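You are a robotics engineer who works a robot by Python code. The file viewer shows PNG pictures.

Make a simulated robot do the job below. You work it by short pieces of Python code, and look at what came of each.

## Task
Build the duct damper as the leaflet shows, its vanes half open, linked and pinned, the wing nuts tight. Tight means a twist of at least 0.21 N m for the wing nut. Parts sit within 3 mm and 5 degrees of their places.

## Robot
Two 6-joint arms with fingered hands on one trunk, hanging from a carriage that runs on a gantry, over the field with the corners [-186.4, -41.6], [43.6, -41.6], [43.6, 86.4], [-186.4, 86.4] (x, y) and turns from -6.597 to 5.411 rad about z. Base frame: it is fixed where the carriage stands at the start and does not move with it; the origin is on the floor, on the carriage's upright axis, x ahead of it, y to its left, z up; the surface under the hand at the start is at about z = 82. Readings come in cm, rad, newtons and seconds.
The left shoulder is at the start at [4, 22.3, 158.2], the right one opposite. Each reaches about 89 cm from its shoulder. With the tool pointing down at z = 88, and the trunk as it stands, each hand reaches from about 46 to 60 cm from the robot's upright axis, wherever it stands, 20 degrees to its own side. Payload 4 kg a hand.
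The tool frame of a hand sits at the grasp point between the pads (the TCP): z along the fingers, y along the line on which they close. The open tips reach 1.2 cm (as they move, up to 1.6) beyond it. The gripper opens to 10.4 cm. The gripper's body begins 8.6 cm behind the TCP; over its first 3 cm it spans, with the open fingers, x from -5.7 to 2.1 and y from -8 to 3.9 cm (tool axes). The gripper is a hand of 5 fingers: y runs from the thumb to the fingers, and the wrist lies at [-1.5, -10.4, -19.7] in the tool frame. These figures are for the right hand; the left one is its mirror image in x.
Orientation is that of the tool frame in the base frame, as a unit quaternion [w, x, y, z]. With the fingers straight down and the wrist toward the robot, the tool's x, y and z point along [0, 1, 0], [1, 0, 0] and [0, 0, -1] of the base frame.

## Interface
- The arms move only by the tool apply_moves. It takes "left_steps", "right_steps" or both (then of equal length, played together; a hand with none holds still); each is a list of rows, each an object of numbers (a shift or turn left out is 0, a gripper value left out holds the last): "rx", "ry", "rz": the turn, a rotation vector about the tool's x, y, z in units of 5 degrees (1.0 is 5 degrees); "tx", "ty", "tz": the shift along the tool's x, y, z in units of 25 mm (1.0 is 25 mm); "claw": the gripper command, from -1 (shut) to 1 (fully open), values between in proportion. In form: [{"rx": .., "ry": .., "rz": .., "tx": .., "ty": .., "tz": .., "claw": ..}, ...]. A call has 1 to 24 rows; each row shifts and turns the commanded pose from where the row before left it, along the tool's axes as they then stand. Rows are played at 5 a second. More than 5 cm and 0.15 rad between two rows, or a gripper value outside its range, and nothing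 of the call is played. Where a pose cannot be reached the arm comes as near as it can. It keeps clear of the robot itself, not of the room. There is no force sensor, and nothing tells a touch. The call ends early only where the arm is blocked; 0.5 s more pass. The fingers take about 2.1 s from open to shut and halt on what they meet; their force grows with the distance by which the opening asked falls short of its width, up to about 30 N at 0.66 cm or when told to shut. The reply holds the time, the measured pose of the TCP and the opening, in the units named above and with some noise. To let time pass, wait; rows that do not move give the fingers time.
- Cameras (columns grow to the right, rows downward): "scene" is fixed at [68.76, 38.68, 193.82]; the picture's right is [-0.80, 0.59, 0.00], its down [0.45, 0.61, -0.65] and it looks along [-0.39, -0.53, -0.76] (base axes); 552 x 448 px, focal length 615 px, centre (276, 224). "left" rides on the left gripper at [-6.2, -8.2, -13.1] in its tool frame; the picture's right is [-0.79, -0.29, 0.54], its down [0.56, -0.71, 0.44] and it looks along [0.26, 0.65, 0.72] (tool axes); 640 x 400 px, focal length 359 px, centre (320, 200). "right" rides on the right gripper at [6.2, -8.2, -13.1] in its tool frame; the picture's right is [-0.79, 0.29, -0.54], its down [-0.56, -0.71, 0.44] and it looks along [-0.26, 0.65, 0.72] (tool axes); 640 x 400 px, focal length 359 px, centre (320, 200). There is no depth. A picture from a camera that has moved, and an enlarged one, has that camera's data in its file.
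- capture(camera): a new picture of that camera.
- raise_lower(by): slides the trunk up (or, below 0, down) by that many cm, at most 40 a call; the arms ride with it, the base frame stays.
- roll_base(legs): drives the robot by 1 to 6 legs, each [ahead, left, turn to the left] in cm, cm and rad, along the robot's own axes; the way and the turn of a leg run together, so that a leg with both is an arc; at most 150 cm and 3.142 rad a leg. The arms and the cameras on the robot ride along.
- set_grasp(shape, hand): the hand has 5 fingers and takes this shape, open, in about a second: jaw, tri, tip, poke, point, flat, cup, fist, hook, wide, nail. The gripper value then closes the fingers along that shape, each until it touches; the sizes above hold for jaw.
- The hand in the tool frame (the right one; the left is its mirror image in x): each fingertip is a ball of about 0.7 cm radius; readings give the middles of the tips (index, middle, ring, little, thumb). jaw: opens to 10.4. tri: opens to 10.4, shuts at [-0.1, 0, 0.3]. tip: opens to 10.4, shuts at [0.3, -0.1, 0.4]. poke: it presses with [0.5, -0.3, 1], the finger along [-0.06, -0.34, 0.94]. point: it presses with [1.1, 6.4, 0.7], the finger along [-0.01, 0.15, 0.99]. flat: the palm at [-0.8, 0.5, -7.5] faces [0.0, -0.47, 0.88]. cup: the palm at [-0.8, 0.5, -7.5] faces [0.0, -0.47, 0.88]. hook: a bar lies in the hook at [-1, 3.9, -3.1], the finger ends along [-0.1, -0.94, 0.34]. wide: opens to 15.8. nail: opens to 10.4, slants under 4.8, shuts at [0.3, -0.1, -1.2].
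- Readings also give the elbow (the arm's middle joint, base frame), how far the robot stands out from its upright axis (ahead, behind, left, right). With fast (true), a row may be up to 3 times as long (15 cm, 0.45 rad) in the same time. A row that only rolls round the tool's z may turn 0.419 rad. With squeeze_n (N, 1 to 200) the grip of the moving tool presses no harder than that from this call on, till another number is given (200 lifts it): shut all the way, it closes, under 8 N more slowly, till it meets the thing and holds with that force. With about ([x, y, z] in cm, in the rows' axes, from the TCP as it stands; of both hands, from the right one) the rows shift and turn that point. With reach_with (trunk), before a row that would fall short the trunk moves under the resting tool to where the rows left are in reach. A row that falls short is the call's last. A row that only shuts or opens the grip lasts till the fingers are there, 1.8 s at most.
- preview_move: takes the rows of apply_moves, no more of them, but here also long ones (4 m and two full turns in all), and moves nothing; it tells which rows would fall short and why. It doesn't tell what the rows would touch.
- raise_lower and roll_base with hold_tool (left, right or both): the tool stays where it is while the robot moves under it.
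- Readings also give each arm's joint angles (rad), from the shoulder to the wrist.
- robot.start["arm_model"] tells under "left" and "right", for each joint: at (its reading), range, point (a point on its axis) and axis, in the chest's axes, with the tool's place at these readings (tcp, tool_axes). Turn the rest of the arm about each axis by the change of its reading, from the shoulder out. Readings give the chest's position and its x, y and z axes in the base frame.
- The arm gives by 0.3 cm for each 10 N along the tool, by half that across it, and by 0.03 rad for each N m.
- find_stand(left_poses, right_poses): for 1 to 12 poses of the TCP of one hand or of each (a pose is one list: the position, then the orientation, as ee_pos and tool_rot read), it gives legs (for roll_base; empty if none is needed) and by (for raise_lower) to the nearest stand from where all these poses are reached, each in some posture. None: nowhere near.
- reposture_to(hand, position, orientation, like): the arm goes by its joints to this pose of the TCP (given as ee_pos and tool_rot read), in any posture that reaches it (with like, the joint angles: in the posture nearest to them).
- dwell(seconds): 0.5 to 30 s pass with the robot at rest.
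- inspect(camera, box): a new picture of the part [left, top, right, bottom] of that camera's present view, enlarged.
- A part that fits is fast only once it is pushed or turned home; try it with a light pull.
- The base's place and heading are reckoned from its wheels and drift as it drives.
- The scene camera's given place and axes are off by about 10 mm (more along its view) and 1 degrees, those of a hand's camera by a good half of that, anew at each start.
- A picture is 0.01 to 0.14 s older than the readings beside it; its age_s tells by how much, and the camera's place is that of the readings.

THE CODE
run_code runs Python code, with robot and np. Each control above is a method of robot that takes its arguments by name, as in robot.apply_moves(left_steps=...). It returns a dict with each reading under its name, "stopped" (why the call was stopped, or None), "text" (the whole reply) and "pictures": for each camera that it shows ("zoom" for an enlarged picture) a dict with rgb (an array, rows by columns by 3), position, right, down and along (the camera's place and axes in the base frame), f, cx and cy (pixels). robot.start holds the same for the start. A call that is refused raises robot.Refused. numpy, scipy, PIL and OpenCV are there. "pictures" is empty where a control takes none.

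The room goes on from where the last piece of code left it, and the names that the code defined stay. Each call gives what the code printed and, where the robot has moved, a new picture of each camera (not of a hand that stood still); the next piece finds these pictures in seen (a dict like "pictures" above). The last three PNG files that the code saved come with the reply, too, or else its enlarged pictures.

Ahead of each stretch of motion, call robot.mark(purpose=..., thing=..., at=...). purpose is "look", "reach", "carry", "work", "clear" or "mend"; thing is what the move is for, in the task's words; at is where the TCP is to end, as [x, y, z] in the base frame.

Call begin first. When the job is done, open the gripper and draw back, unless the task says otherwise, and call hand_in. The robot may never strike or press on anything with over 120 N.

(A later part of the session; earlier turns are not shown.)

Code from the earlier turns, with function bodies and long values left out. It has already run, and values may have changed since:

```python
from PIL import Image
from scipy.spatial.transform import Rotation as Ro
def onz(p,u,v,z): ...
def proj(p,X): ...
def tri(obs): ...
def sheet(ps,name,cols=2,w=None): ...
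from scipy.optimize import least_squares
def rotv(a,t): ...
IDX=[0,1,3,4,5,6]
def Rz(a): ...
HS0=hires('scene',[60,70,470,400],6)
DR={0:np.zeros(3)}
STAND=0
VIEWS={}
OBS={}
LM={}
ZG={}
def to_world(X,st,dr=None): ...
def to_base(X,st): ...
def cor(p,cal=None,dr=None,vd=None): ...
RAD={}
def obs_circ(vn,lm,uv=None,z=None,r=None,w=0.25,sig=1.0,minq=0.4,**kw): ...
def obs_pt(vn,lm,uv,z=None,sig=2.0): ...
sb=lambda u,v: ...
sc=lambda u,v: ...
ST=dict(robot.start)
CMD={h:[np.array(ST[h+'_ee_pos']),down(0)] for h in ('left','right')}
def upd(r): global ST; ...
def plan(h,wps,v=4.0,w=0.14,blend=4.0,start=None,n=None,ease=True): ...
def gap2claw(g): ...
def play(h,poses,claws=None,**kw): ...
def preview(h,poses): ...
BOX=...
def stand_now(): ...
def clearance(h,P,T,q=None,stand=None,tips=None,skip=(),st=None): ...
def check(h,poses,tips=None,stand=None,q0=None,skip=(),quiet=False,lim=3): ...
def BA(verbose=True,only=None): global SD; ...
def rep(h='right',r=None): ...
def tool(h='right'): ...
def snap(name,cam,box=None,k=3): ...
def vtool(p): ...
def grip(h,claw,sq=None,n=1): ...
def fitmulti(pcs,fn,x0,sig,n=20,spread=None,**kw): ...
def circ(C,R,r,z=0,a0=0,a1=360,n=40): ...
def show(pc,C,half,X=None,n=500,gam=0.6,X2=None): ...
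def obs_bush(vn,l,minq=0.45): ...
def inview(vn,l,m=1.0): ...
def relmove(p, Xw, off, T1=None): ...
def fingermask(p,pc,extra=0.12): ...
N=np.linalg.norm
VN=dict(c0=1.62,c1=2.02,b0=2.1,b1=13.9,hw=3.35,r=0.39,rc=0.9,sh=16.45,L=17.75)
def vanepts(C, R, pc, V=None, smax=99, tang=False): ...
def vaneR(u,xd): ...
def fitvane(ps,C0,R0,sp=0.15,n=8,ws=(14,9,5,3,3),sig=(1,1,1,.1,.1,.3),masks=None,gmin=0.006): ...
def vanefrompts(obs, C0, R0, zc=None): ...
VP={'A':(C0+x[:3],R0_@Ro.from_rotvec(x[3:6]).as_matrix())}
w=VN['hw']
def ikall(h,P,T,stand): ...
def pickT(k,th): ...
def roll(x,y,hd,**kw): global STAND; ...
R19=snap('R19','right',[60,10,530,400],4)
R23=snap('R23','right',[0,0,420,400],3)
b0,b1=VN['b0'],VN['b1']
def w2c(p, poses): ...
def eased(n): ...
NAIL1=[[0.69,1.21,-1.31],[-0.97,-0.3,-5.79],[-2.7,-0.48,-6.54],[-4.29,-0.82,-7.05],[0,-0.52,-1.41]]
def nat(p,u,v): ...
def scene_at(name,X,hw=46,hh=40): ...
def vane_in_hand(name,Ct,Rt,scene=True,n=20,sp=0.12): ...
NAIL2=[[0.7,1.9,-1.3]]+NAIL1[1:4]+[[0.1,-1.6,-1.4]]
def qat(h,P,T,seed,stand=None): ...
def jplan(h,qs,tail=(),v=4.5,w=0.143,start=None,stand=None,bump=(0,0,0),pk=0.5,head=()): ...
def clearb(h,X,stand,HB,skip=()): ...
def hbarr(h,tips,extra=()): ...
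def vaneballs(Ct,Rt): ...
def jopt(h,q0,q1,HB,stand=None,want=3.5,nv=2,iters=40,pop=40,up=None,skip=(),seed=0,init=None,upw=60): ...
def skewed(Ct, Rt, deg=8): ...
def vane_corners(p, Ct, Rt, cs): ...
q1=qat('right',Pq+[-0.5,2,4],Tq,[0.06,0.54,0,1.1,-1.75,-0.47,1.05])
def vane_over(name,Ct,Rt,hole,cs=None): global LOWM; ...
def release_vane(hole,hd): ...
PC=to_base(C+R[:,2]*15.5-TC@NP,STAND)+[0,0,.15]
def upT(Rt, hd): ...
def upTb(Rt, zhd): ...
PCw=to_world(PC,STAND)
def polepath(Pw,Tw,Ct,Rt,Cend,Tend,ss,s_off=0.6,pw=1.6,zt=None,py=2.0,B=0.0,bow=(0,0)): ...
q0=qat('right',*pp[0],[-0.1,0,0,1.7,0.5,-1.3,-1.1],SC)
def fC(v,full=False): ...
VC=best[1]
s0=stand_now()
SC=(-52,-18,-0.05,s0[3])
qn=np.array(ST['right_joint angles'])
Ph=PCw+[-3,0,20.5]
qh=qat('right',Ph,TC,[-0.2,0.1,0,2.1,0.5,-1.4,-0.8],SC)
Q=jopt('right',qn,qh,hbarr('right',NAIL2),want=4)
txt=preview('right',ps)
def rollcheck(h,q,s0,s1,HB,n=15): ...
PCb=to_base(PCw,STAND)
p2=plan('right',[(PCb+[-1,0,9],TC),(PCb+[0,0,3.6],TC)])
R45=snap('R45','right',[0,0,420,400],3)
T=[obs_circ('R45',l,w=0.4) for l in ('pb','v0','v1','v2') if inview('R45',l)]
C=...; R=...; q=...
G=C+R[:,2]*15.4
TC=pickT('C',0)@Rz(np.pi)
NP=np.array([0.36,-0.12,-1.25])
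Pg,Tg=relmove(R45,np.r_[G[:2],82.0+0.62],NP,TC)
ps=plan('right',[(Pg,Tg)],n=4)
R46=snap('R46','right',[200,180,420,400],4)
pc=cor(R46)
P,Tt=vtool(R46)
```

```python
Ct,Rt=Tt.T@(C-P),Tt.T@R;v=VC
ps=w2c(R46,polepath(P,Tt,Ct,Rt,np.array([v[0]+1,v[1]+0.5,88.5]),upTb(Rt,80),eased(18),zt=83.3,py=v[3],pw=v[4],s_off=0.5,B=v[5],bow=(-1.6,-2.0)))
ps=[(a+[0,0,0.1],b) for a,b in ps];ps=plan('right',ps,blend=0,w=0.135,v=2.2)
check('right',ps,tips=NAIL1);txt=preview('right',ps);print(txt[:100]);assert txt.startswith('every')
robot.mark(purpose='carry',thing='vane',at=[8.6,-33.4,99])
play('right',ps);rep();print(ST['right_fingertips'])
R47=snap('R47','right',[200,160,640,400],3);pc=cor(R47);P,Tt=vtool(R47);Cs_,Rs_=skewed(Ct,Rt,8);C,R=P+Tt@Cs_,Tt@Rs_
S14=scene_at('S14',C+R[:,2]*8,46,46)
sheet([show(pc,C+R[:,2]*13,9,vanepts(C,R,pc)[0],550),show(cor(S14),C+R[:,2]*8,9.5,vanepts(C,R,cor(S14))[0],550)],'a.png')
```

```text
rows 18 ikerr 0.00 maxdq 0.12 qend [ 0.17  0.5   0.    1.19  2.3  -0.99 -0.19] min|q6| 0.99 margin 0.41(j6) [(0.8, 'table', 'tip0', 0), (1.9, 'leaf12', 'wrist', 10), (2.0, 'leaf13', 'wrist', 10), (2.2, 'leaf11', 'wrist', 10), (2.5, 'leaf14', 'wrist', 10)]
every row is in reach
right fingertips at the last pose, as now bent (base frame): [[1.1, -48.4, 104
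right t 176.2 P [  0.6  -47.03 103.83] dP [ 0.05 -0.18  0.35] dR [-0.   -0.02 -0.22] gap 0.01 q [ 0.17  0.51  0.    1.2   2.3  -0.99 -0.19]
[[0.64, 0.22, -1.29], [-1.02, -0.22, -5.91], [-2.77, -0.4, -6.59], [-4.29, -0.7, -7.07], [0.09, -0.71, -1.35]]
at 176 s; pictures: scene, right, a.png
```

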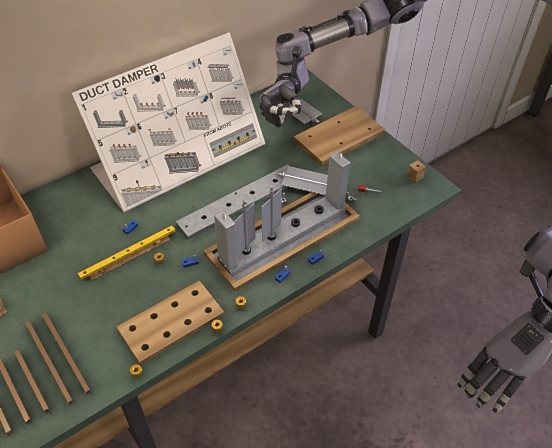

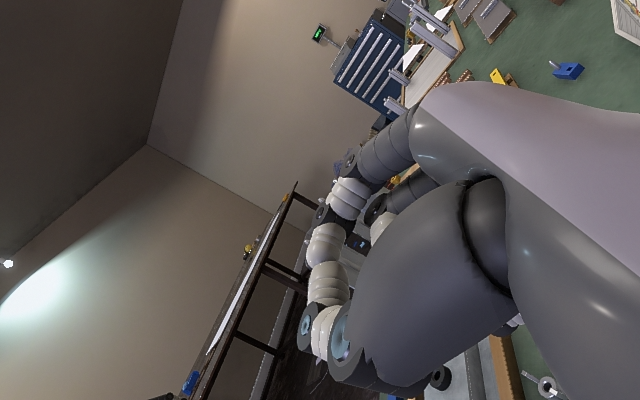

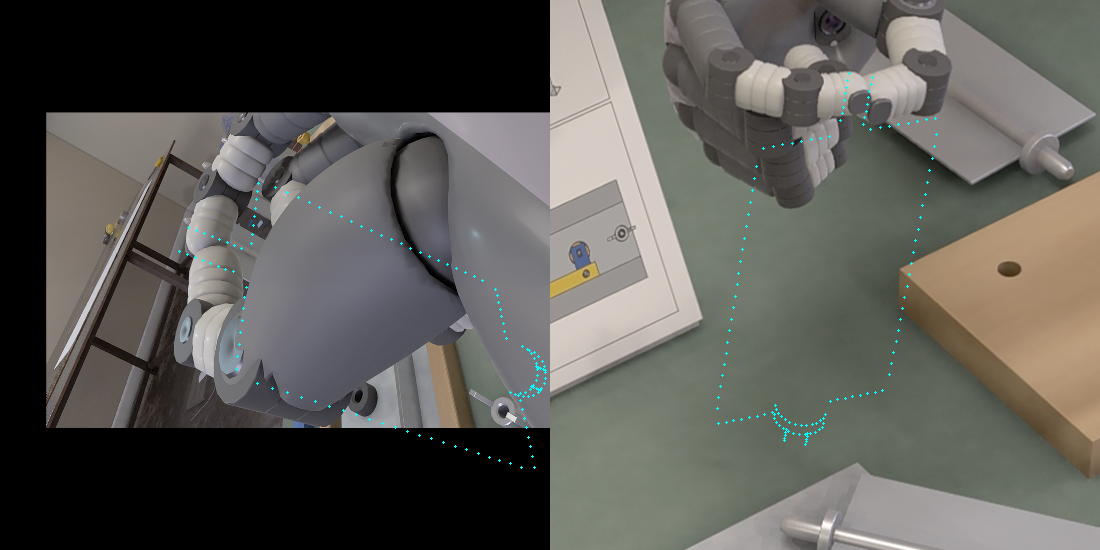

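```python
S15=snap('S15','scene',[255,140,390,225],6);Image.fromarray(S15['rgb']).save('a.png')
```

```text
at 176 s; pictures: a.png
```

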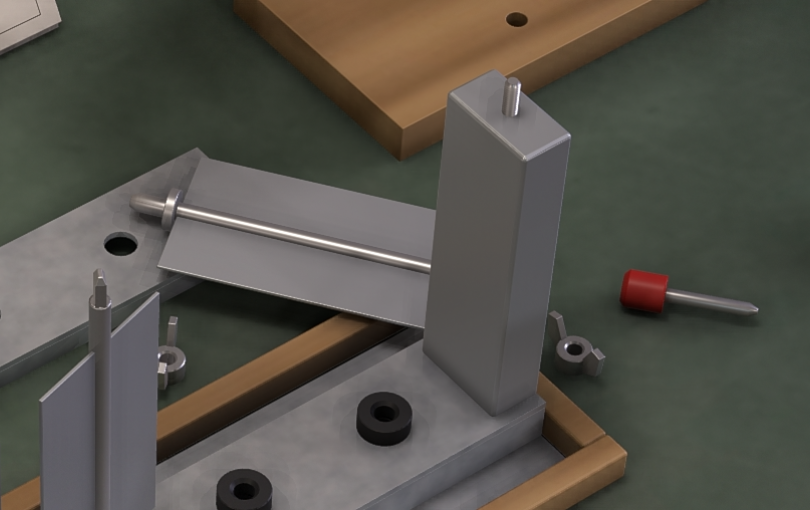

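```python
sp=cor(S15);zr=LM['t4'][2]
def linefit_res(pc,C,R,a,b,uv):
    A=proj(pc,C+R@np.array(a,float));B=proj(pc,C+R@np.array(b,float));d=(B-A)/N(B-A);e=np.array(uv)+.5-A;return e[0]*d[1]-e[1]*d[0]
C0=np.array([2,-49,84.3]);R0_=vaneR([-.66,.75,0],[-.75,-.66,0])
def f(x):
    C=C0+x[:3];R=R0_@Ro.from_rotvec(x[3:]).as_matrix()
    r=[proj(sp,C+R@np.array(m,float))-np.array(uv)-.5 for m,uv in [([w,0,b0],(206,157)),([-w,0,b0],(159,267)),([0,0,0],(131,204))]]
    r.append([linefit_res(sp,C,R,[w,0,b0],[w,0,b1],(436,209)),linefit_res(sp,C,R,[-w,0,b0],[-w,0,b1],(424,328)),linefit_res(sp,C,R,[0,0,b0],[0,0,b1],(430,268)),((C+R[:,2]*1.8)[2]-zr-0.9)/0.02])
    return np.concatenate(r)
s=least_squares(f,np.zeros(6));C=C0+s.x[:3];R=R0_@Ro.from_rotvec(s.x[3:]).as_matrix();print(s.fun.round(1));VP['C']=(C,R)
print('stub',C,'u',R[:,2],'x',R[:,0],'s14',C+R[:,2]*14,'s15.5',C+R[:,2]*15.5,'tang',C+R[:,2]*17.75,'corners',C+R@[w,0,b1],C+R@[-w,0,b1],C+R@[w,0,b0],C+R@[-w,0,b0])
S=cor(HS0)
for n,a,b in [('nest FL',sc(697,772),(R19,(274,197))),('nest RL',sc(497,589),(R19,(336,256)))]:
    print(n,tri([(S,*a),(cor(b[0]),*nat(b[0],*b[1]))]))
for uv in [(63,686),(247,905)]: print('nest',onz(S,*sb(*uv),83.7))
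Image.fromarray(show(sp,C+R[:,2]*9,10,vanepts(C,R,sp)[0],600)).save('a.png')
```

```text
[-1.7  1.3 -1.2  1.2  2.8 -2.1 -0.1  0.1 -0.4  0. ]
stub [  2.26 -49.35  84.22] u [-0.6  0.8 -0. ] x [-0.8 -0.6 -0. ] s14 [ -6.13 -38.13  84.21] s15.5 [ -7.03 -36.93  84.21] tang [ -8.37 -35.13  84.21] corners [ -8.86 -40.19  84.21] [ -3.38 -36.09  84.22] [ -1.74 -49.72  84.22] [  3.74 -45.62  84.22]
nest FL (array([ -5.83, -27.17,  83.37]), array([0.08, 0.08]))
nest RL (array([ -5.87, -39.49,  83.5 ]), array([0.17, 0.17]))
nest [ 30.18 -39.44  83.7 ]
nest [ 30.09 -26.99  83.7 ]
at 176 s; pictures: a.png
```

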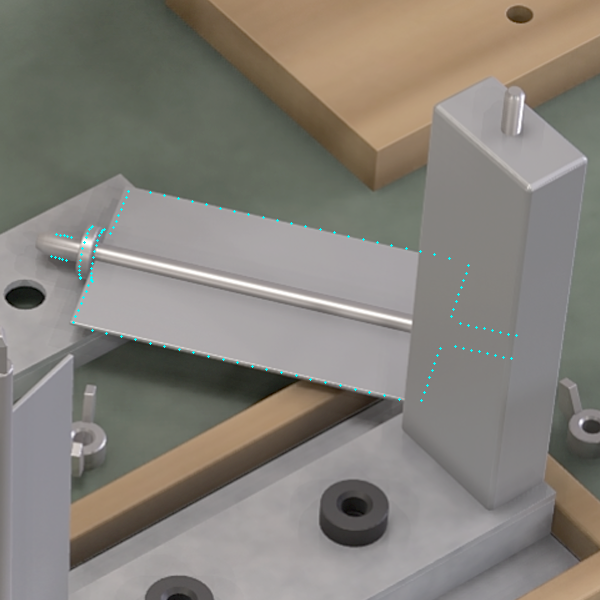

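```python
C,R=VP['C'];TRI7=[[0.95,4.6,0.33],[-1,4.6,0.43],[-2.58,-0.69,-5.5],[-4.15,-0.99,-6.28],[0.05,-4.6,0.27]]
def edgeT(R,th):
    u=R[:,2]*[1,1,0];u/=N(u);t=np.radians(th);Z=np.array([0,0,1.]);x=u*np.cos(t)-Z*np.sin(t);z=-Z*np.cos(t)-u*np.sin(t);return np.c_[x,np.cross(z,x),z]
EP=np.array([0,0,-0.22]);SE=5.7;TE=edgeT(R,22);PE=C+R[:,2]*SE-TE@EP;Ce,Re=TE.T@(C-PE),TE.T@R;st=stand_now()
BOX['vane2']=(LM['g2']-[3.35,0.95,0],LM['g2']+[3.35,0.95,12.4]);BOX['nest']=([-5.9,-39.5,82],[30.2,-27.1,83.5]);BOX['trail']=([-2.5,-51.3,82],[30.8,-45.5,83.35])
qn=np.array(ST['right_joint angles']);qE=qat('right',to_base(PE,STAND),TE,[-0.1,0.2,0,1.6,0.8,-1.3,-1.0]);print(qE,clearance('right',to_base(PE,STAND),TE,qE,st,TRI7)[:5])
for zh in (50,58,66,74):
    Tq=upTb(Re,zh);Pq=LM['g3']-[0,0,VN['c0']]-Tq@Ce
    try:
        q=qat('right',to_base(Pq,STAND),Tq,[0.4,0.2,0,1,1.7,-1.1,-0.3]);print(zh,q,clearance('right',to_base(Pq,STAND),Tq,q,st,TRI7)[:5])
    except AssertionError as e: print(zh,e)
```

```text
[ 0.07 -0.04  0.    1.47  0.16 -0.82 -0.9 ] [(0.6, 'table', 'tip0'), (1.0, 'nest', 'tip0'), (1.5, 'trail', 'tip4'), (3.5, 'block', 'thumb'), (3.5, 'rail', 'f0')]
50 [ 0.17 -0.09  0.    1.21  0.93 -0.23  0.26] [(-0.3, 'postL', 'cam'), (0.0, 'studL', 'cam'), (0.5, 'vane2', 'tip0'), (1.4, 'rail', 'f3'), (1.9, 'nest', 'f3')]
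58 [ 0.21 -0.01  0.    1.18  1.19 -0.38  0.04] [(-0.1, 'vane2', 'tip0'), (0.3, 'postL', 'cam'), (1.5, 'rail', 'f3'), (1.5, 'studL', 'cam'), (1.8, 'shaft2', 'tip0')]
66 [ 0.28  0.05  0.    1.09  1.36 -0.53 -0.12] [(-0.7, 'vane2', 'tip0'), (1.4, 'shaft2', 'tip0'), (1.5, 'rail', 'f3'), (1.7, 'postL', 'cam'), (1.9, 'nest', 'f3')]
74 [ 0.37  0.09  0.    0.95  1.48 -0.69 -0.26] [(-0.7, 'vane2', 'tip0'), (1.2, 'shaft2', 'tip0'), (1.6, 'rail', 'f3'), (1.9, 'nest', 'f3'), (3.3, 'postL', 'cam')]
at 176 s; pictures: none, as the robot has not moved
```

```python
robot.mark(purpose='mend',thing='vane',at=[round(float(a),1) for a in to_base(PE,STAND)])
upd(robot.set_grasp(shape='tri',hand='right'))
PEb=to_base(PE,STAND);TEb=Rz(-DR[STAND][2])@TE;qh=qat('right',PEb+[-0.5,-1,8],TEb,qE);qn=np.array(ST['right_joint angles'])
Q=jopt('right',qn,qh,hbarr('right',ST['right_fingertips']),want=3);ps=jplan('right',Q,tail=[(PEb+[0,0,4.0],TEb)]);check('right',ps,tips=TRI7,lim=5);txt=preview('right',ps+[(PEb,TEb)]);print(txt[:100]);assert txt.startswith('every')
play('right',ps,[gap2claw(8.0)]*len(ps));rep();print(ST['right_fingertips'])
R48=snap('R48','right',[0,0,520,400],3);pc=cor(R48)
Image.fromarray(show(pc,C+R[:,2]*11,10,vanepts(C,R,pc)[0],600)).save('a.png')
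```

```text
jopt cost 17.7 min slack 0.3 path [[1.0, -47.0, 104.0], [0.0, -45.0, 101.0], [0.0, -46.0, 98.0], [-0.0, -46.0, 96.0], [-1.0, -47.0, 95.0], [-2.0, -47.0, 93.0], [-2.0, -46.0, 92.0]]
rows 18 ikerr 0.00 maxdq 0.17 qend [ 0.06 -0.05  0.    1.6   0.13 -0.94 -0.86] min|q6| 0.94 margin 0.35(j2) [(3.5, 'postL', 'palm', 17), (3.6, 'nest', 'tip0', 17), (4.2, 'trail', 'tip4', 17), (4.6, 'table', 'tip0', 17)]
every row is in reach
right fingertips at the last pose, as now bent (base frame): [[3.0, -40.8, 83.
right t 181.6 P [ -0.93 -44.97  88.37] dP [ 0.22 -0.05  0.35] dR [ 0.12 -0.14 -0.04] gap 8.09 q [ 0.06 -0.05  0.    1.61  0.13 -0.95 -0.86]
[[1.05, 4.68, 0.43], [-0.99, 4.7, 0.45], [-2.59, -0.74, -5.54], [-4.2, -0.95, -6.29], [0.0, -4.77, 0.33]]
at 182 s; pictures: scene, right, a.png
```

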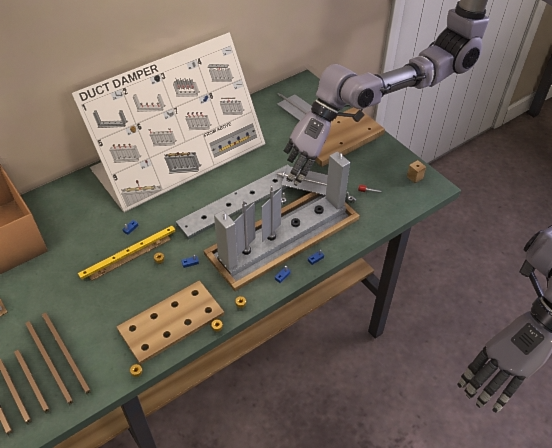

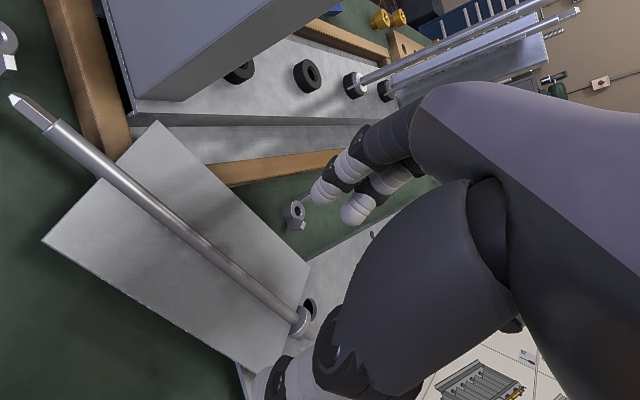

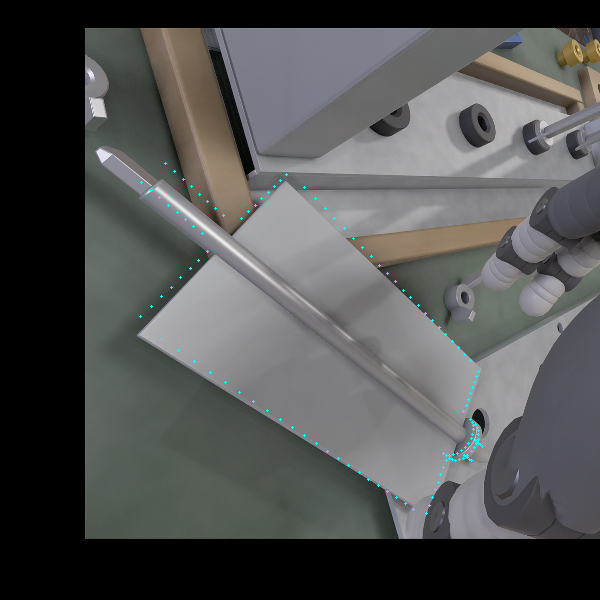

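```python
T=[obs_bush('R48',l) for l in ('g3','y4')];BA();pc=cor(R48);sp=cor(S15)
o=[(pc,[-w,0,b1],nat(R48,156,120)),(pc,[w,0,b1],nat(R48,41,240)),(pc,[-w,0,b0],nat(R48,311,265)),(sp,[w,0,b0],(206,157)),(sp,[-w,0,b0],(159,267)),(sp,[0,0,0],(131,204))]
C,R,e=vanefrompts(o,*VP['C']);C,R,q,sd=fitvane([R48,S15],C,R,sp=0.03,n=4,masks=[fingermask(R48,pc),None],ws=(8,5,3,3));VP['C']=(C,R);print(e,q,C,R[:,2],R[:,0],'edges',C+R@[w,0,SE],C+R@[-w,0,SE])
sheet([show(pc,C+R[:,2]*10,9,vanepts(C,R,pc)[0],450)]+T,'a.png',cols=3)
TE=edgeT(R,21);TE=rotv(R[:,2]*[1,1,0],0)@TE;PE=C+R[:,2]*SE-TE@EP
print('tips',PE+np.array(ST['right_fingertips'])[[0,1,4]]@TE.T)
```

```text
rms 0.39 n 175 worst [('R14', 'b3', 2.5), ('R14', 'y2', 2.0), ('R1', 'y2', 1.7), ('S0', 'b3', 1.6)] tips [-0.6  1.5  1.  -0.8  0.   1.4]
scene [ 1.02  0.47 -0.4 ] [-0.19 -0.05 -0.51] sd [0.19 0.22 0.09] [0.09 0.08 0.06]
right [ 0.34 -0.02  0.54] [-0.2  -0.13  0.56] sd [0.03 0.03 0.03] [0.05 0.05 0.05]
stand 2 [0.06 0.04] -0.05 sd [0.14 0.11]
stand 3 [-0.12 -0.12] 0.09 sd [0.08 0.14]
  vd R44 [-0.01  0.04 -0.07] [0.02 0.04 0.02]
  vd R45 [0.02 0.   0.01] [ 0. -0.  0.]
  vd R48 [-0.02 -0.   -0.01] [ 0.   -0.01  0.  ]
7.993878534196 0.6269230769230769 [  2.33 -49.55  84.28] [-0.61  0.79 -0.03] [-0.79 -0.61 -0.  ] edges [ -3.86 -47.13  84.1 ] [  1.56 -42.95  84.13]
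tips [[  2.1  -41.59  83.13]
 [  3.28 -43.09  83.84]
 [ -4.81 -48.11  83.6 ]]
at 182 s; pictures: a.png
```

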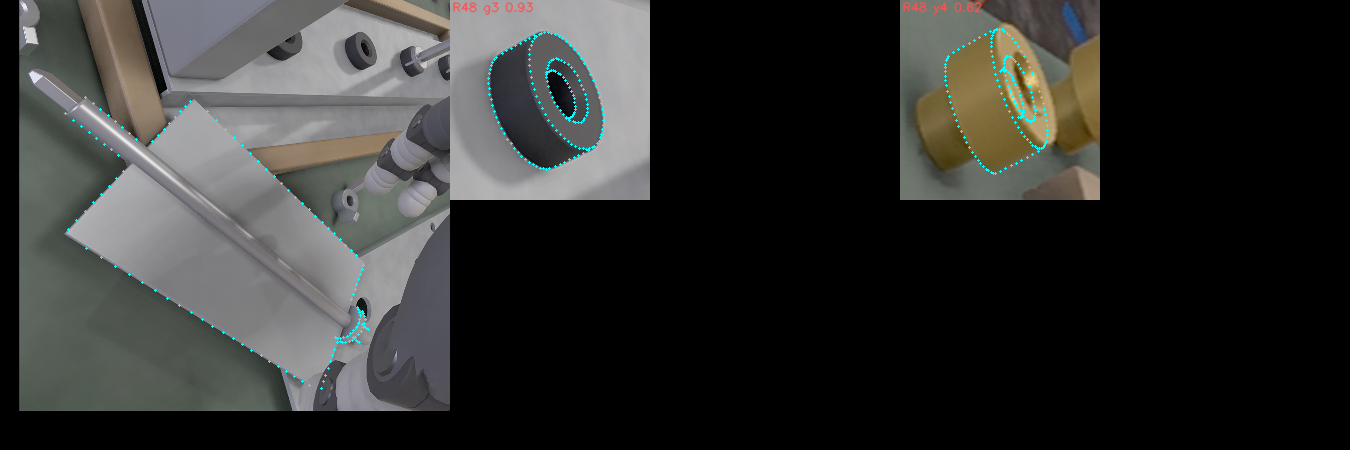

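```python
OBS.pop(('R48','y4'),None)
Pg,Tg=relmove(R48,C+R[:,2]*SE,EP,TE)
ps=plan('right',[(Pg,Tg)],n=4);play('right',ps);rep()
grip('right',-1,12,n=2);rep();print(ST['right_fingertips'])
P,Tt=tool();P=to_world(P,STAND);Tt=Rz(DR[STAND][2])@Tt
R49,Ct,Rt,C,R=vane_in_hand('R49',Tt.T@(C-P),Tt.T@R,scene=False,n=14,sp=0.06);print('grip pt',Ct+Rt[:,2]*SE)
```

```text
right t 182.9 P [ -1.1  -45.11  83.86] dP [ 0.13 -0.09  0.29] dR [ 0.06 -0.25 -0.13] gap 8.09 q [ 0.07 -0.03  0.    1.46  0.19 -0.83 -0.91]
right t 184.4 P [ -1.1  -45.1   83.87] dP [ 0.13 -0.08  0.3 ] dR [ 0.06 -0.25 -0.14] gap 6.17 q [ 0.07 -0.03  0.    1.46  0.19 -0.83 -0.91]
[[0.85, 3.39, 0.35], [-1.01, 3.67, 0.41], [-2.59, -0.74, -5.54], [-4.2, -0.95, -6.29], [0.0, -4.15, 0.28]]
q 0.50/0.48 pinch pt [ 9.28 -0.1  -3.59] u_t [ 0.95  0.   -0.33] x_t [ 0.04 -0.99  0.1 ] u_w [-0.606, 0.795, -0.037] stub [  2.11 -49.67  84.45]
grip pt [-0.04 -0.14 -0.38]
at 184 s; pictures: scene, right, a.png
```

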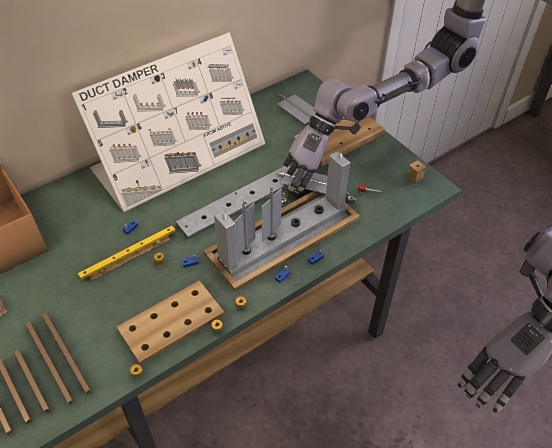

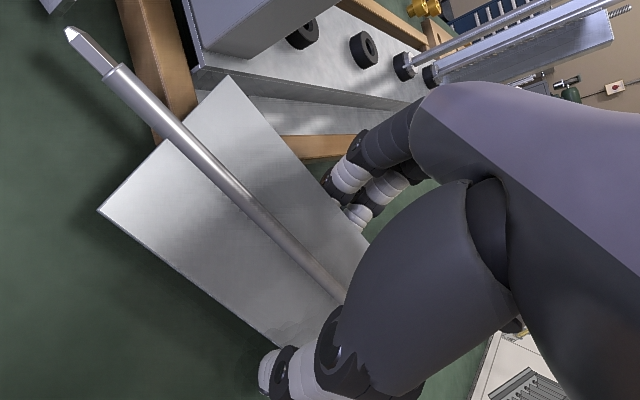

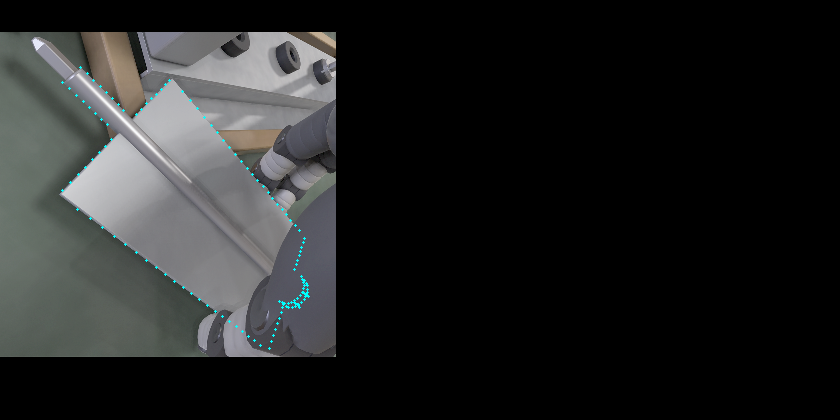

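```python
TRI6=ST['right_fingertips'];P0,T0=CMD['right'];st=stand_now();qn=np.array(ST['right_joint angles'])
def w2b(P,T): return to_base(P,STAND),Rz(-DR[STAND][2])@T
def vaneballs(Ct,Rt):
    return [(Ct+Rt@[x,0,z],1.2) for x in (-2.4,0,2.4) for z in (3,6,9,12.8)]+[(Ct+Rt@[0,0,z],0.6) for z in (0.5,15.5,17.3)]
BOX['vaneD']=([-23.5,-78,82],[-15,-59.8,83.8])
Tq=upTb(Rt,45);Pq=LM['v0']+[0,0,1.4]-Tq@Ct;Pq,Tq=w2b(Pq,Tq);head=[(P0+[-0.3,-1.2,1.5],T0),(P0+[-1,-2.5,4],T0)]
q0=qat('right',*head[-1],qn);q1=qat('right',Pq+[0,0,2],Tq,[-0.3,0.4,0,1.5,1.5,-0.5,0]);print(q0,q1,clearance('right',Pq-[0,0,2.5],Tq,q1,st,TRI6)[:4])
Q=jopt('right',q0,q1,hbarr('right',TRI6,vaneballs(Ct,Rt)),want=3);ps=jplan('right',Q,head=head,tail=[(Pq,Tq)],v=3.5,w=0.13);check('right',ps,tips=TRI6,lim=4);txt=preview('right',ps);print(txt[:100]);assert txt.startswith('every')
robot.mark(purpose='mend',thing='vane',at=[round(float(a),1) for a in Pq])
play('right',ps);rep();print(ST['right_fingertips'])
def vane_over2(name,Ct,Rt,target,sref):
    p=snap(name,'right',[0,0,420,400],3);pc=cor(p);P,Tt=vtool(p);C0,R0=P+Tt@Ct,Tt@Rt;G0=C0+R0[:,2]*sref
    def pose(x):
        R=R0@Ro.from_rotvec(x[3:6]).as_matrix();return G0+x[:3]-R[:,2]*sref,R
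    fn=lambda x,pc:vanepts(*pose(x),pc);mk=fingermask(p,pc)
    x,q,sd=fitmulti([pc],fn,np.zeros(6),[.2,.2,.2,.2,.2,.3],n=20,spread=[.08,.08,.08,.04,.04,.05],ws=(24,14,7,4,3),masks=[mk],gmin=0.006)
    C,R=pose(x);Ct2,Rt2=Tt.T@(C-P),Tt.T@R
    print('hand: q %.2f'%q,'grip',Ct2+Rt2[:,2]*sref,'u_w',R[:,2].round(3).tolist(),'stub',C)
    ims=[show(pc,C+R[:,2]*10,9,vanepts(C,R,pc)[0],400)]
    sv=scene_at(name+'s',C+R[:,2]*7,46,46);sp=cor(sv);C0,R0=C,R;G0=C0+R0[:,2]*sref
    x,q,sd=fitmulti([sp],fn,np.zeros(6),[.2,.2,.001,.04,.04,.1],n=40,spread=[.12,.12,0,.015,.015,.04],ws=(8,5,3,3),gmin=0.005)
    Cs,Rs=pose(x);print('scene: q %.2f'%q,'u_w',Rs[:,2].round(3).tolist(),'stub',Cs,'hd',np.degrees(np.arctan2(Rs[1,0],Rs[0,0])).round(1),'shift',x[:3],'to target',target-Cs)
    ims+=[show(sp,Cs+Rs[:,2]*8,9.5,vanepts(Cs,Rs,sp)[0],400),show(sp,Cs+[0,0,.3],3,vanepts(Cs,Rs,sp)[0],400,X2=circ(target,np.eye(3),0.45,n=16)[0])]
    sheet(ims,'a.png',cols=3)
    return p,Ct2,Rt2,Cs,Rs
R50,Ct,Rt,Cs,Rs=vane_over2('R50',Ct,Rt,LM['v0'],SE)
```

```text
Traceback (most recent call last):
  File "code107", line 7, in <module>
    q0=qat('right',*head[-1],qn);q1=qat('right',Pq+[0,0,2],Tq,[-0.3,0.4,0,1.5,1.5,-0.5,0]);print(q0,q1,clearance('right',Pq-[0,0,2.5],Tq,q1,st,TRI6)[:4])
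                                    ~~~^^^^^^^^^^^^^^^^^^^^^^^^^^^^^^^^^^^^^^^^^^^^^^^^^^^
  File "code79", line 25, in qat
    x,y,hd,z=stand or stand_now();q,e=ik(h,Rz(-hd)@(np.array(P)-[x,y,z]),Rz(-hd)@T,seed,60);assert e<0.1,(e,q);return q
                                                                                                   ^^^^^
AssertionError: (np.float64(0.8099179955459355), array([-0.43,  0.75,  0.  ,  1.54,  2.86, -0.33, -0.87]))
at 184 s; pictures: none, as the robot has not moved
```

```python
LM['v3']=np.array([LM['v0'][0]-5.0,LM['v2'][1],LM['v0'][2]]);RAD['v3']=0.45;ZG['v3']='v';im=obs_circ('S14','v0',w=0.15);print(LM['v3'])
for hole in ('v0','v3'):
  for zh in (45,60,75,90):
    Tq=upTb(Rt,zh);Pq,Tq=w2b(LM[hole]+[0,0,-1.0]-Tq@Ct,Tq)
    for q in ikall('right',Pq,Tq,st):
        if q[5]<0: print(hole,zh,q,clearance('right',Pq,Tq,q,st,TRI6)[:3])
```

```text
[-18.41 -48.92  83.97]
v0 45 [-0.34  0.64  0.    1.36  2.76 -0.44 -0.85] [(0.9, 'block', 'f3'), (0.9, 'vaneD', 'f3'), (2.6, 'table', 'f3')]
v0 60 [-0.22  0.66  0.    1.24  2.45 -0.73 -0.63] [(1.0, 'vaneD', 'f3'), (1.1, 'block', 'f3'), (2.6, 'table', 'f3')]
v0 75 [-0.03  0.64  0.    1.02  2.24 -1.08 -0.59] [(1.2, 'block', 'f3'), (1.6, 'vaneD', 'f3'), (1.7, 'wall', 'wrist')]
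v0 90 [ 0.28  0.59  0.    0.64  1.99 -1.46 -0.69] [(-2.1, 'wall', 'wrist'), (1.1, 'block', 'f3'), (2.4, 'vaneD', 'f3')]
v3 60 [-0.43  0.61  0.    1.5   2.48 -0.57 -0.7 ] [(0.6, 'block', 'f3'), (2.4, 'vaneD', 'f3'), (2.6, 'table', 'f3')]
v3 75 [-0.29  0.62  0.    1.38  2.26 -0.86 -0.57] [(0.6, 'block', 'f3'), (2.2, 'vaneD', 'f3'), (2.6, 'table', 'f3')]
v3 90 [-0.12  0.59  0.    1.22  2.09 -1.19 -0.55] [(0.6, 'block', 'f3'), (2.3, 'vaneD', 'palm'), (2.6, 'table', 'f3')]
at 184 s; pictures: none, as the robot has not moved
```

```python
Tq=upTb(Rt,65);Pq=LM['v0']+[0,0,1.4]-Tq@Ct;Pq,Tq=w2b(Pq,Tq)
q1=qat('right',Pq+[0,0,2],Tq,[-0.22,0.66,0,1.24,2.4,-0.8,-0.6])
Q=jopt('right',q0,q1,hbarr('right',TRI6,vaneballs(Ct,Rt)),want=3);ps=jplan('right',Q,head=head,tail=[(Pq,Tq)],v=3.5,w=0.13);check('right',ps,tips=TRI6,lim=4);txt=preview('right',ps);print(txt[:100]);assert txt.startswith('every')
robot.mark(purpose='mend',thing='vane',at=[round(float(a),1) for a in Pq])
play('right',ps);rep();print(ST['right_fingertips'])
def vane_over2(name,Ct,Rt,target,sref):
    p=snap(name,'right',[0,0,420,400],3);pc=cor(p);P,Tt=vtool(p);C0,R0=P+Tt@Ct,Tt@Rt;G0=C0+R0[:,2]*sref
    def pose(x):
        R=R0@Ro.from_rotvec(x[3:6]).as_matrix();return G0+x[:3]-R[:,2]*sref,R
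    fn=lambda x,pc:vanepts(*pose(x),pc);mk=fingermask(p,pc)
    x,q,sd=fitmulti([pc],fn,np.zeros(6),[.2,.2,.2,.2,.2,.3],n=20,spread=[.08,.08,.08,.04,.04,.05],ws=(24,14,7,4,3),masks=[mk],gmin=0.006)
    C,R=pose(x);Ct2,Rt2=Tt.T@(C-P),Tt.T@R
    print('hand: q %.2f'%q,'grip',Ct2+Rt2[:,2]*sref,'u_w',R[:,2].round(3).tolist(),'stub',C)
    ims=[show(pc,C+R[:,2]*10,9,vanepts(C,R,pc)[0],400)]
    sv=scene_at(name+'s',C+R[:,2]*7,46,46);sp=cor(sv);C0,R0=C,R;G0=C0+R0[:,2]*sref
    x,q,sd=fitmulti([sp],fn,np.zeros(6),[.2,.2,.001,.04,.04,.1],n=40,spread=[.12,.12,0,.015,.015,.04],ws=(8,5,3,3),gmin=0.005)
    Cs,Rs=pose(x);print('scene: q %.2f'%q,'u_w',Rs[:,2].round(3).tolist(),'stub',Cs,'hd',np.degrees(np.arctan2(Rs[1,0],Rs[0,0])).round(1),'shift',x[:3],'to target',target-Cs)
    ims+=[show(sp,Cs+Rs[:,2]*8,9.5,vanepts(Cs,Rs,sp)[0],400),show(sp,Cs+[0,0,.3],3,vanepts(Cs,Rs,sp)[0],400,X2=circ(target,np.eye(3),0.45,n=16)[0])]
    sheet(ims,'a.png',cols=3)
    return p,Ct2,Rt2,Cs,Rs
R50,Ct,Rt,Cs,Rs=vane_over2('R50',Ct,Rt,LM['v0'],SE)
```

```text
jopt cost 15.6 min slack 0.0 path [[-2.0, -48.0, 88.0], [-3.0, -50.0, 88.0], [-4.0, -51.0, 89.0], [-6.0, -52.0, 90.0], [-8.0, -54.0, 91.0], [-10.0, -55.0, 93.0], [-12.0, -55.0, 93.0]]
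rows 18 ikerr 0.00 maxdq 0.20 qend [-0.23  0.71  0.    1.3   2.4  -0.77 -0.55] min|q6| 0.72 margin 0.40(j2) [(1.1, 'trail', 'tip1', 0), (1.6, 'table', 'tip0', 0), (3.2, 'nest', 'f0', 0), (3.3, 'block', 'f3', 17), (3.4, 'vaneD', 'f3', 17)]
every row is in reach
right fingertips at the last pose, as now bent (base frame): [[-9.7, -56.1, 92
right t 188.5 P [-13.22 -55.61  91.16] dP [-0.12 -0.04  0.17] dR [ 0.12 -0.11 -0.21] gap 0.0 q [-0.23  0.72  0.    1.31  2.42 -0.76 -0.55]
[[0.54, 0.44, 0.38], [-1.02, 0.23, 0.32], [-2.7, -0.47, -6.6], [-4.37, -0.75, -7.06], [-0.06, -0.33, 0.2]]
hand: q 0.15 grip [ 0.06 -0.18 -0.5 ] u_w [-0.023, 0.018, 1.0] stub [-13.47 -56.13  85.68]
scene: q 0.43 u_w [-0.025, 0.025, 0.999] stub [-13.28 -56.39  85.68] hd 149.5 shift [ 0.18 -0.21  0.  ] to target [-0.13  0.46 -1.71]
at 189 s; pictures: scene, right, a.png
```

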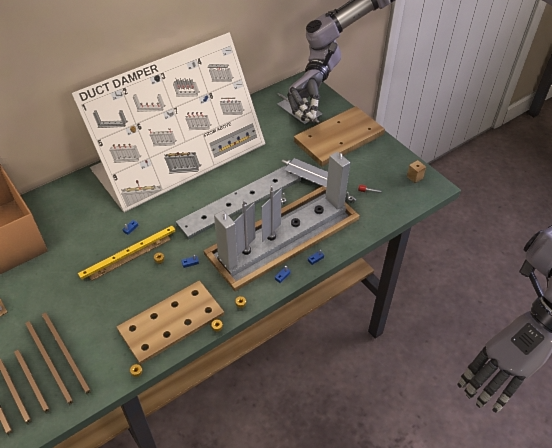

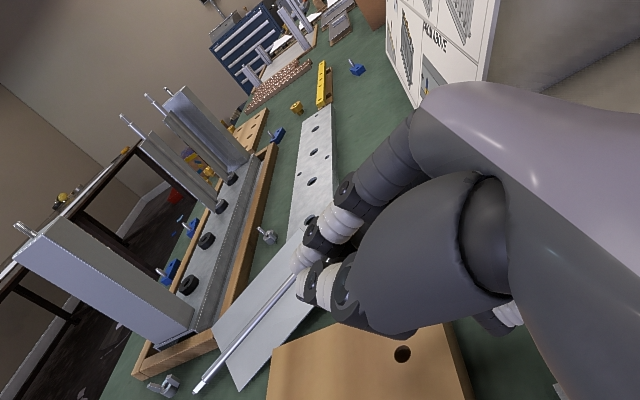

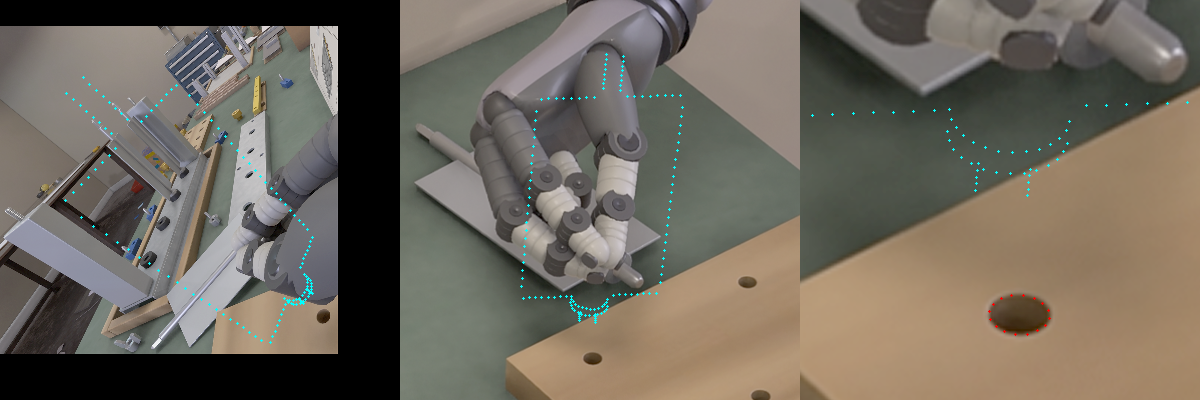

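```python
import inspect as _i
import os
print(os.listdir('.')[:80])
rep()
snap('S51','scene',[255,140,390,225],4)
```

```text
['now.json', '.link', 'vane.py', '.new', 'fit.py', 'a.png', '.mark', 'c.png', 'kin.py', '.shown', 'z.png', 'printed.txt', 'ba.py', 'jp.py', 'pics', 'b.png']
right t 188.5 P [-13.22 -55.61  91.16] dP [-0.12 -0.04  0.17] dR [ 0.12 -0.11 -0.21] gap 0.0 q [-0.23  0.72  0.    1.31  2.42 -0.76 -0.55]
at 189 s; pictures: 741_zoom.png
```

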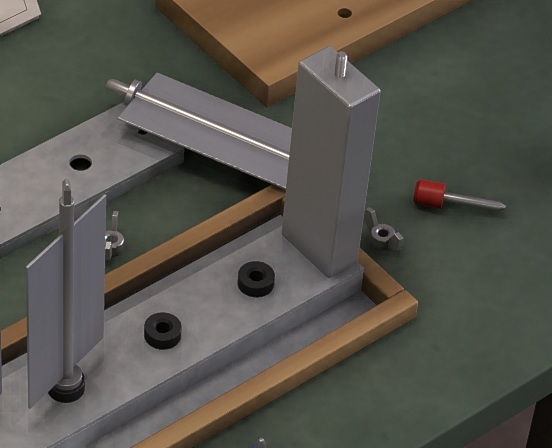

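```python
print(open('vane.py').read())
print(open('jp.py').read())
sheet([VIEWS['R50']] if 'R50' in VIEWS else [], 'a.png', cols=1)
```

```text
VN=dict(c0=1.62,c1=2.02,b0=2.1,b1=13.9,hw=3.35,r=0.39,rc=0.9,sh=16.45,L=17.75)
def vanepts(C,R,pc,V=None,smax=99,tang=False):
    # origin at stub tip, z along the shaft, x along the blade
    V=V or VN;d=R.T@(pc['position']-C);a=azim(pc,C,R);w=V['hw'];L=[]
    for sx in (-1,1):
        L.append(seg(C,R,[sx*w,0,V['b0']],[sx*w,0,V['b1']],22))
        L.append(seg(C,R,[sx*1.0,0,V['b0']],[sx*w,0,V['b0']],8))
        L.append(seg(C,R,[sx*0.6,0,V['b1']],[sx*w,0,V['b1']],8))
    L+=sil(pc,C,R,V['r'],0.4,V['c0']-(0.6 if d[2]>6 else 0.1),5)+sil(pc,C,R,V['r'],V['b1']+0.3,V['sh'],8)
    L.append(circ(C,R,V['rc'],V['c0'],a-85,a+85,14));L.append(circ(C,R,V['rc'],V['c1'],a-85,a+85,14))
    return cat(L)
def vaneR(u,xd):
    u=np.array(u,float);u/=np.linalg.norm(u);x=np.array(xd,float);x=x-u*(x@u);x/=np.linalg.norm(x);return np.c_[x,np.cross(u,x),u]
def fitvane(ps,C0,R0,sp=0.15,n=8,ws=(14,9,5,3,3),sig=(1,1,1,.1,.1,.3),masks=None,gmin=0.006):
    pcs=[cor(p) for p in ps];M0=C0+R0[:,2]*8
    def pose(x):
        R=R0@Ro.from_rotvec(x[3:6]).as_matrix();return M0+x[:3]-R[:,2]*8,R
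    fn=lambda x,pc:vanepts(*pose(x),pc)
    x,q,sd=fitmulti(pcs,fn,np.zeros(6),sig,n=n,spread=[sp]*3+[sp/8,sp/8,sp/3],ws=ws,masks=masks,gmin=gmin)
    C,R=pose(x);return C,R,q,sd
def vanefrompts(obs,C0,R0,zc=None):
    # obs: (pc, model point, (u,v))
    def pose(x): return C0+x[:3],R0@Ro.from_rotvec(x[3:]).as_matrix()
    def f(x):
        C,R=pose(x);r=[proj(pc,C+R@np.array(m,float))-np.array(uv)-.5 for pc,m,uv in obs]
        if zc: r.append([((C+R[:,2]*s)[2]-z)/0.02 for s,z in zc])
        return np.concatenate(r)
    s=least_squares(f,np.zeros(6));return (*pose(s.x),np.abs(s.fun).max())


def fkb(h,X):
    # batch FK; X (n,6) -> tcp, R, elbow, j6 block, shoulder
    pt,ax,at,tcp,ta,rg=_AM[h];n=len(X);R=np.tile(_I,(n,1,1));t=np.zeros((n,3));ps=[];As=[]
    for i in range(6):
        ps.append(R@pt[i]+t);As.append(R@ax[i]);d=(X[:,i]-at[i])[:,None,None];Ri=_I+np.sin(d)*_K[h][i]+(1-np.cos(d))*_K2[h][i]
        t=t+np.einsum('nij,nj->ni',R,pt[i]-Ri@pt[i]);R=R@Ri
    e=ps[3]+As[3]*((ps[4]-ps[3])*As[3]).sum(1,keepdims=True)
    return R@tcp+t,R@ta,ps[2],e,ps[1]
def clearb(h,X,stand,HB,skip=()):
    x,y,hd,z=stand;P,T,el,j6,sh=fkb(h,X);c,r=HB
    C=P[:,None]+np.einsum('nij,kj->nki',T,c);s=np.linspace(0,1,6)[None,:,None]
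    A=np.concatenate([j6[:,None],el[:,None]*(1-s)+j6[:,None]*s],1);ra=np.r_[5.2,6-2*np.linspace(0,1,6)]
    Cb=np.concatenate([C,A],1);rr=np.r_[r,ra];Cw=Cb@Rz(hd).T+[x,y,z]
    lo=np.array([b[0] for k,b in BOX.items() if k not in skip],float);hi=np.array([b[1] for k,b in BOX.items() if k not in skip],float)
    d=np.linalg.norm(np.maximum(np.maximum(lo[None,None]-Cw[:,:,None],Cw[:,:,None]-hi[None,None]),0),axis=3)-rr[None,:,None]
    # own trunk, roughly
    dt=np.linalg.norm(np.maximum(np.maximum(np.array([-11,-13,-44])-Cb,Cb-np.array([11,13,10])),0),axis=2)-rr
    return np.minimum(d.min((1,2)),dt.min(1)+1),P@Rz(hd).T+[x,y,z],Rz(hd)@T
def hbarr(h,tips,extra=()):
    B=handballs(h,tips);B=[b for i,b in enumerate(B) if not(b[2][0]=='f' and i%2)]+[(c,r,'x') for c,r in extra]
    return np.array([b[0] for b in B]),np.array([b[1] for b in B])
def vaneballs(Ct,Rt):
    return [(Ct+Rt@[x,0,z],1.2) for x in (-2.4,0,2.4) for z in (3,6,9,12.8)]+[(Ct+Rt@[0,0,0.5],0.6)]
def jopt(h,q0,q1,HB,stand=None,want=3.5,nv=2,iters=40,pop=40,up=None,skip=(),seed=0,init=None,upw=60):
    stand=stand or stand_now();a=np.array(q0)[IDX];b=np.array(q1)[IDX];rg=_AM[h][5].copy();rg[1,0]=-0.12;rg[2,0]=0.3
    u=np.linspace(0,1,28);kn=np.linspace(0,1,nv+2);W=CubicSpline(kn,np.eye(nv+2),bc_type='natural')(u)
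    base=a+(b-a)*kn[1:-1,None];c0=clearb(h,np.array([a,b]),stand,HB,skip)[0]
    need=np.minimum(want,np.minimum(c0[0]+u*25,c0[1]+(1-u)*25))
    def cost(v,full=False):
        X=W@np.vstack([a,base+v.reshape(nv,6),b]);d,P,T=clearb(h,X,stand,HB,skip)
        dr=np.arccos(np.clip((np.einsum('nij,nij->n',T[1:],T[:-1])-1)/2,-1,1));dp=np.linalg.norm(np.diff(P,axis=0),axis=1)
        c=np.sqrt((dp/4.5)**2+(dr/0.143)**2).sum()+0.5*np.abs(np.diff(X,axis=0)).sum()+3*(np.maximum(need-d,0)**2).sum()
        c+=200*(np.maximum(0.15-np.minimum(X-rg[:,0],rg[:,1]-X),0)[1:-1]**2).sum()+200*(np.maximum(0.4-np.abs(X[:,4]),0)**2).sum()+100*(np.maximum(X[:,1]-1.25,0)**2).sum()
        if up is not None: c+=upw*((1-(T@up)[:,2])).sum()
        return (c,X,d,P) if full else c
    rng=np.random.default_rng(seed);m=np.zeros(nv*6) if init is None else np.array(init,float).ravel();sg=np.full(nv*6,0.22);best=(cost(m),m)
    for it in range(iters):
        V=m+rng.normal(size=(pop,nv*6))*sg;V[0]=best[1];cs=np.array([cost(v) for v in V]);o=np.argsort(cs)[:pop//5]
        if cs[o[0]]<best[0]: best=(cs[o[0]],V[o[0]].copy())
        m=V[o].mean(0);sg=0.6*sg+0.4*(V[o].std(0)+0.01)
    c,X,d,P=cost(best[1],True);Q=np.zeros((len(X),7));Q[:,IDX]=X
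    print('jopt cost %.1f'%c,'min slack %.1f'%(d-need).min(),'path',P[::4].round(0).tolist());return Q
at 189 s; pictures: a.png
```

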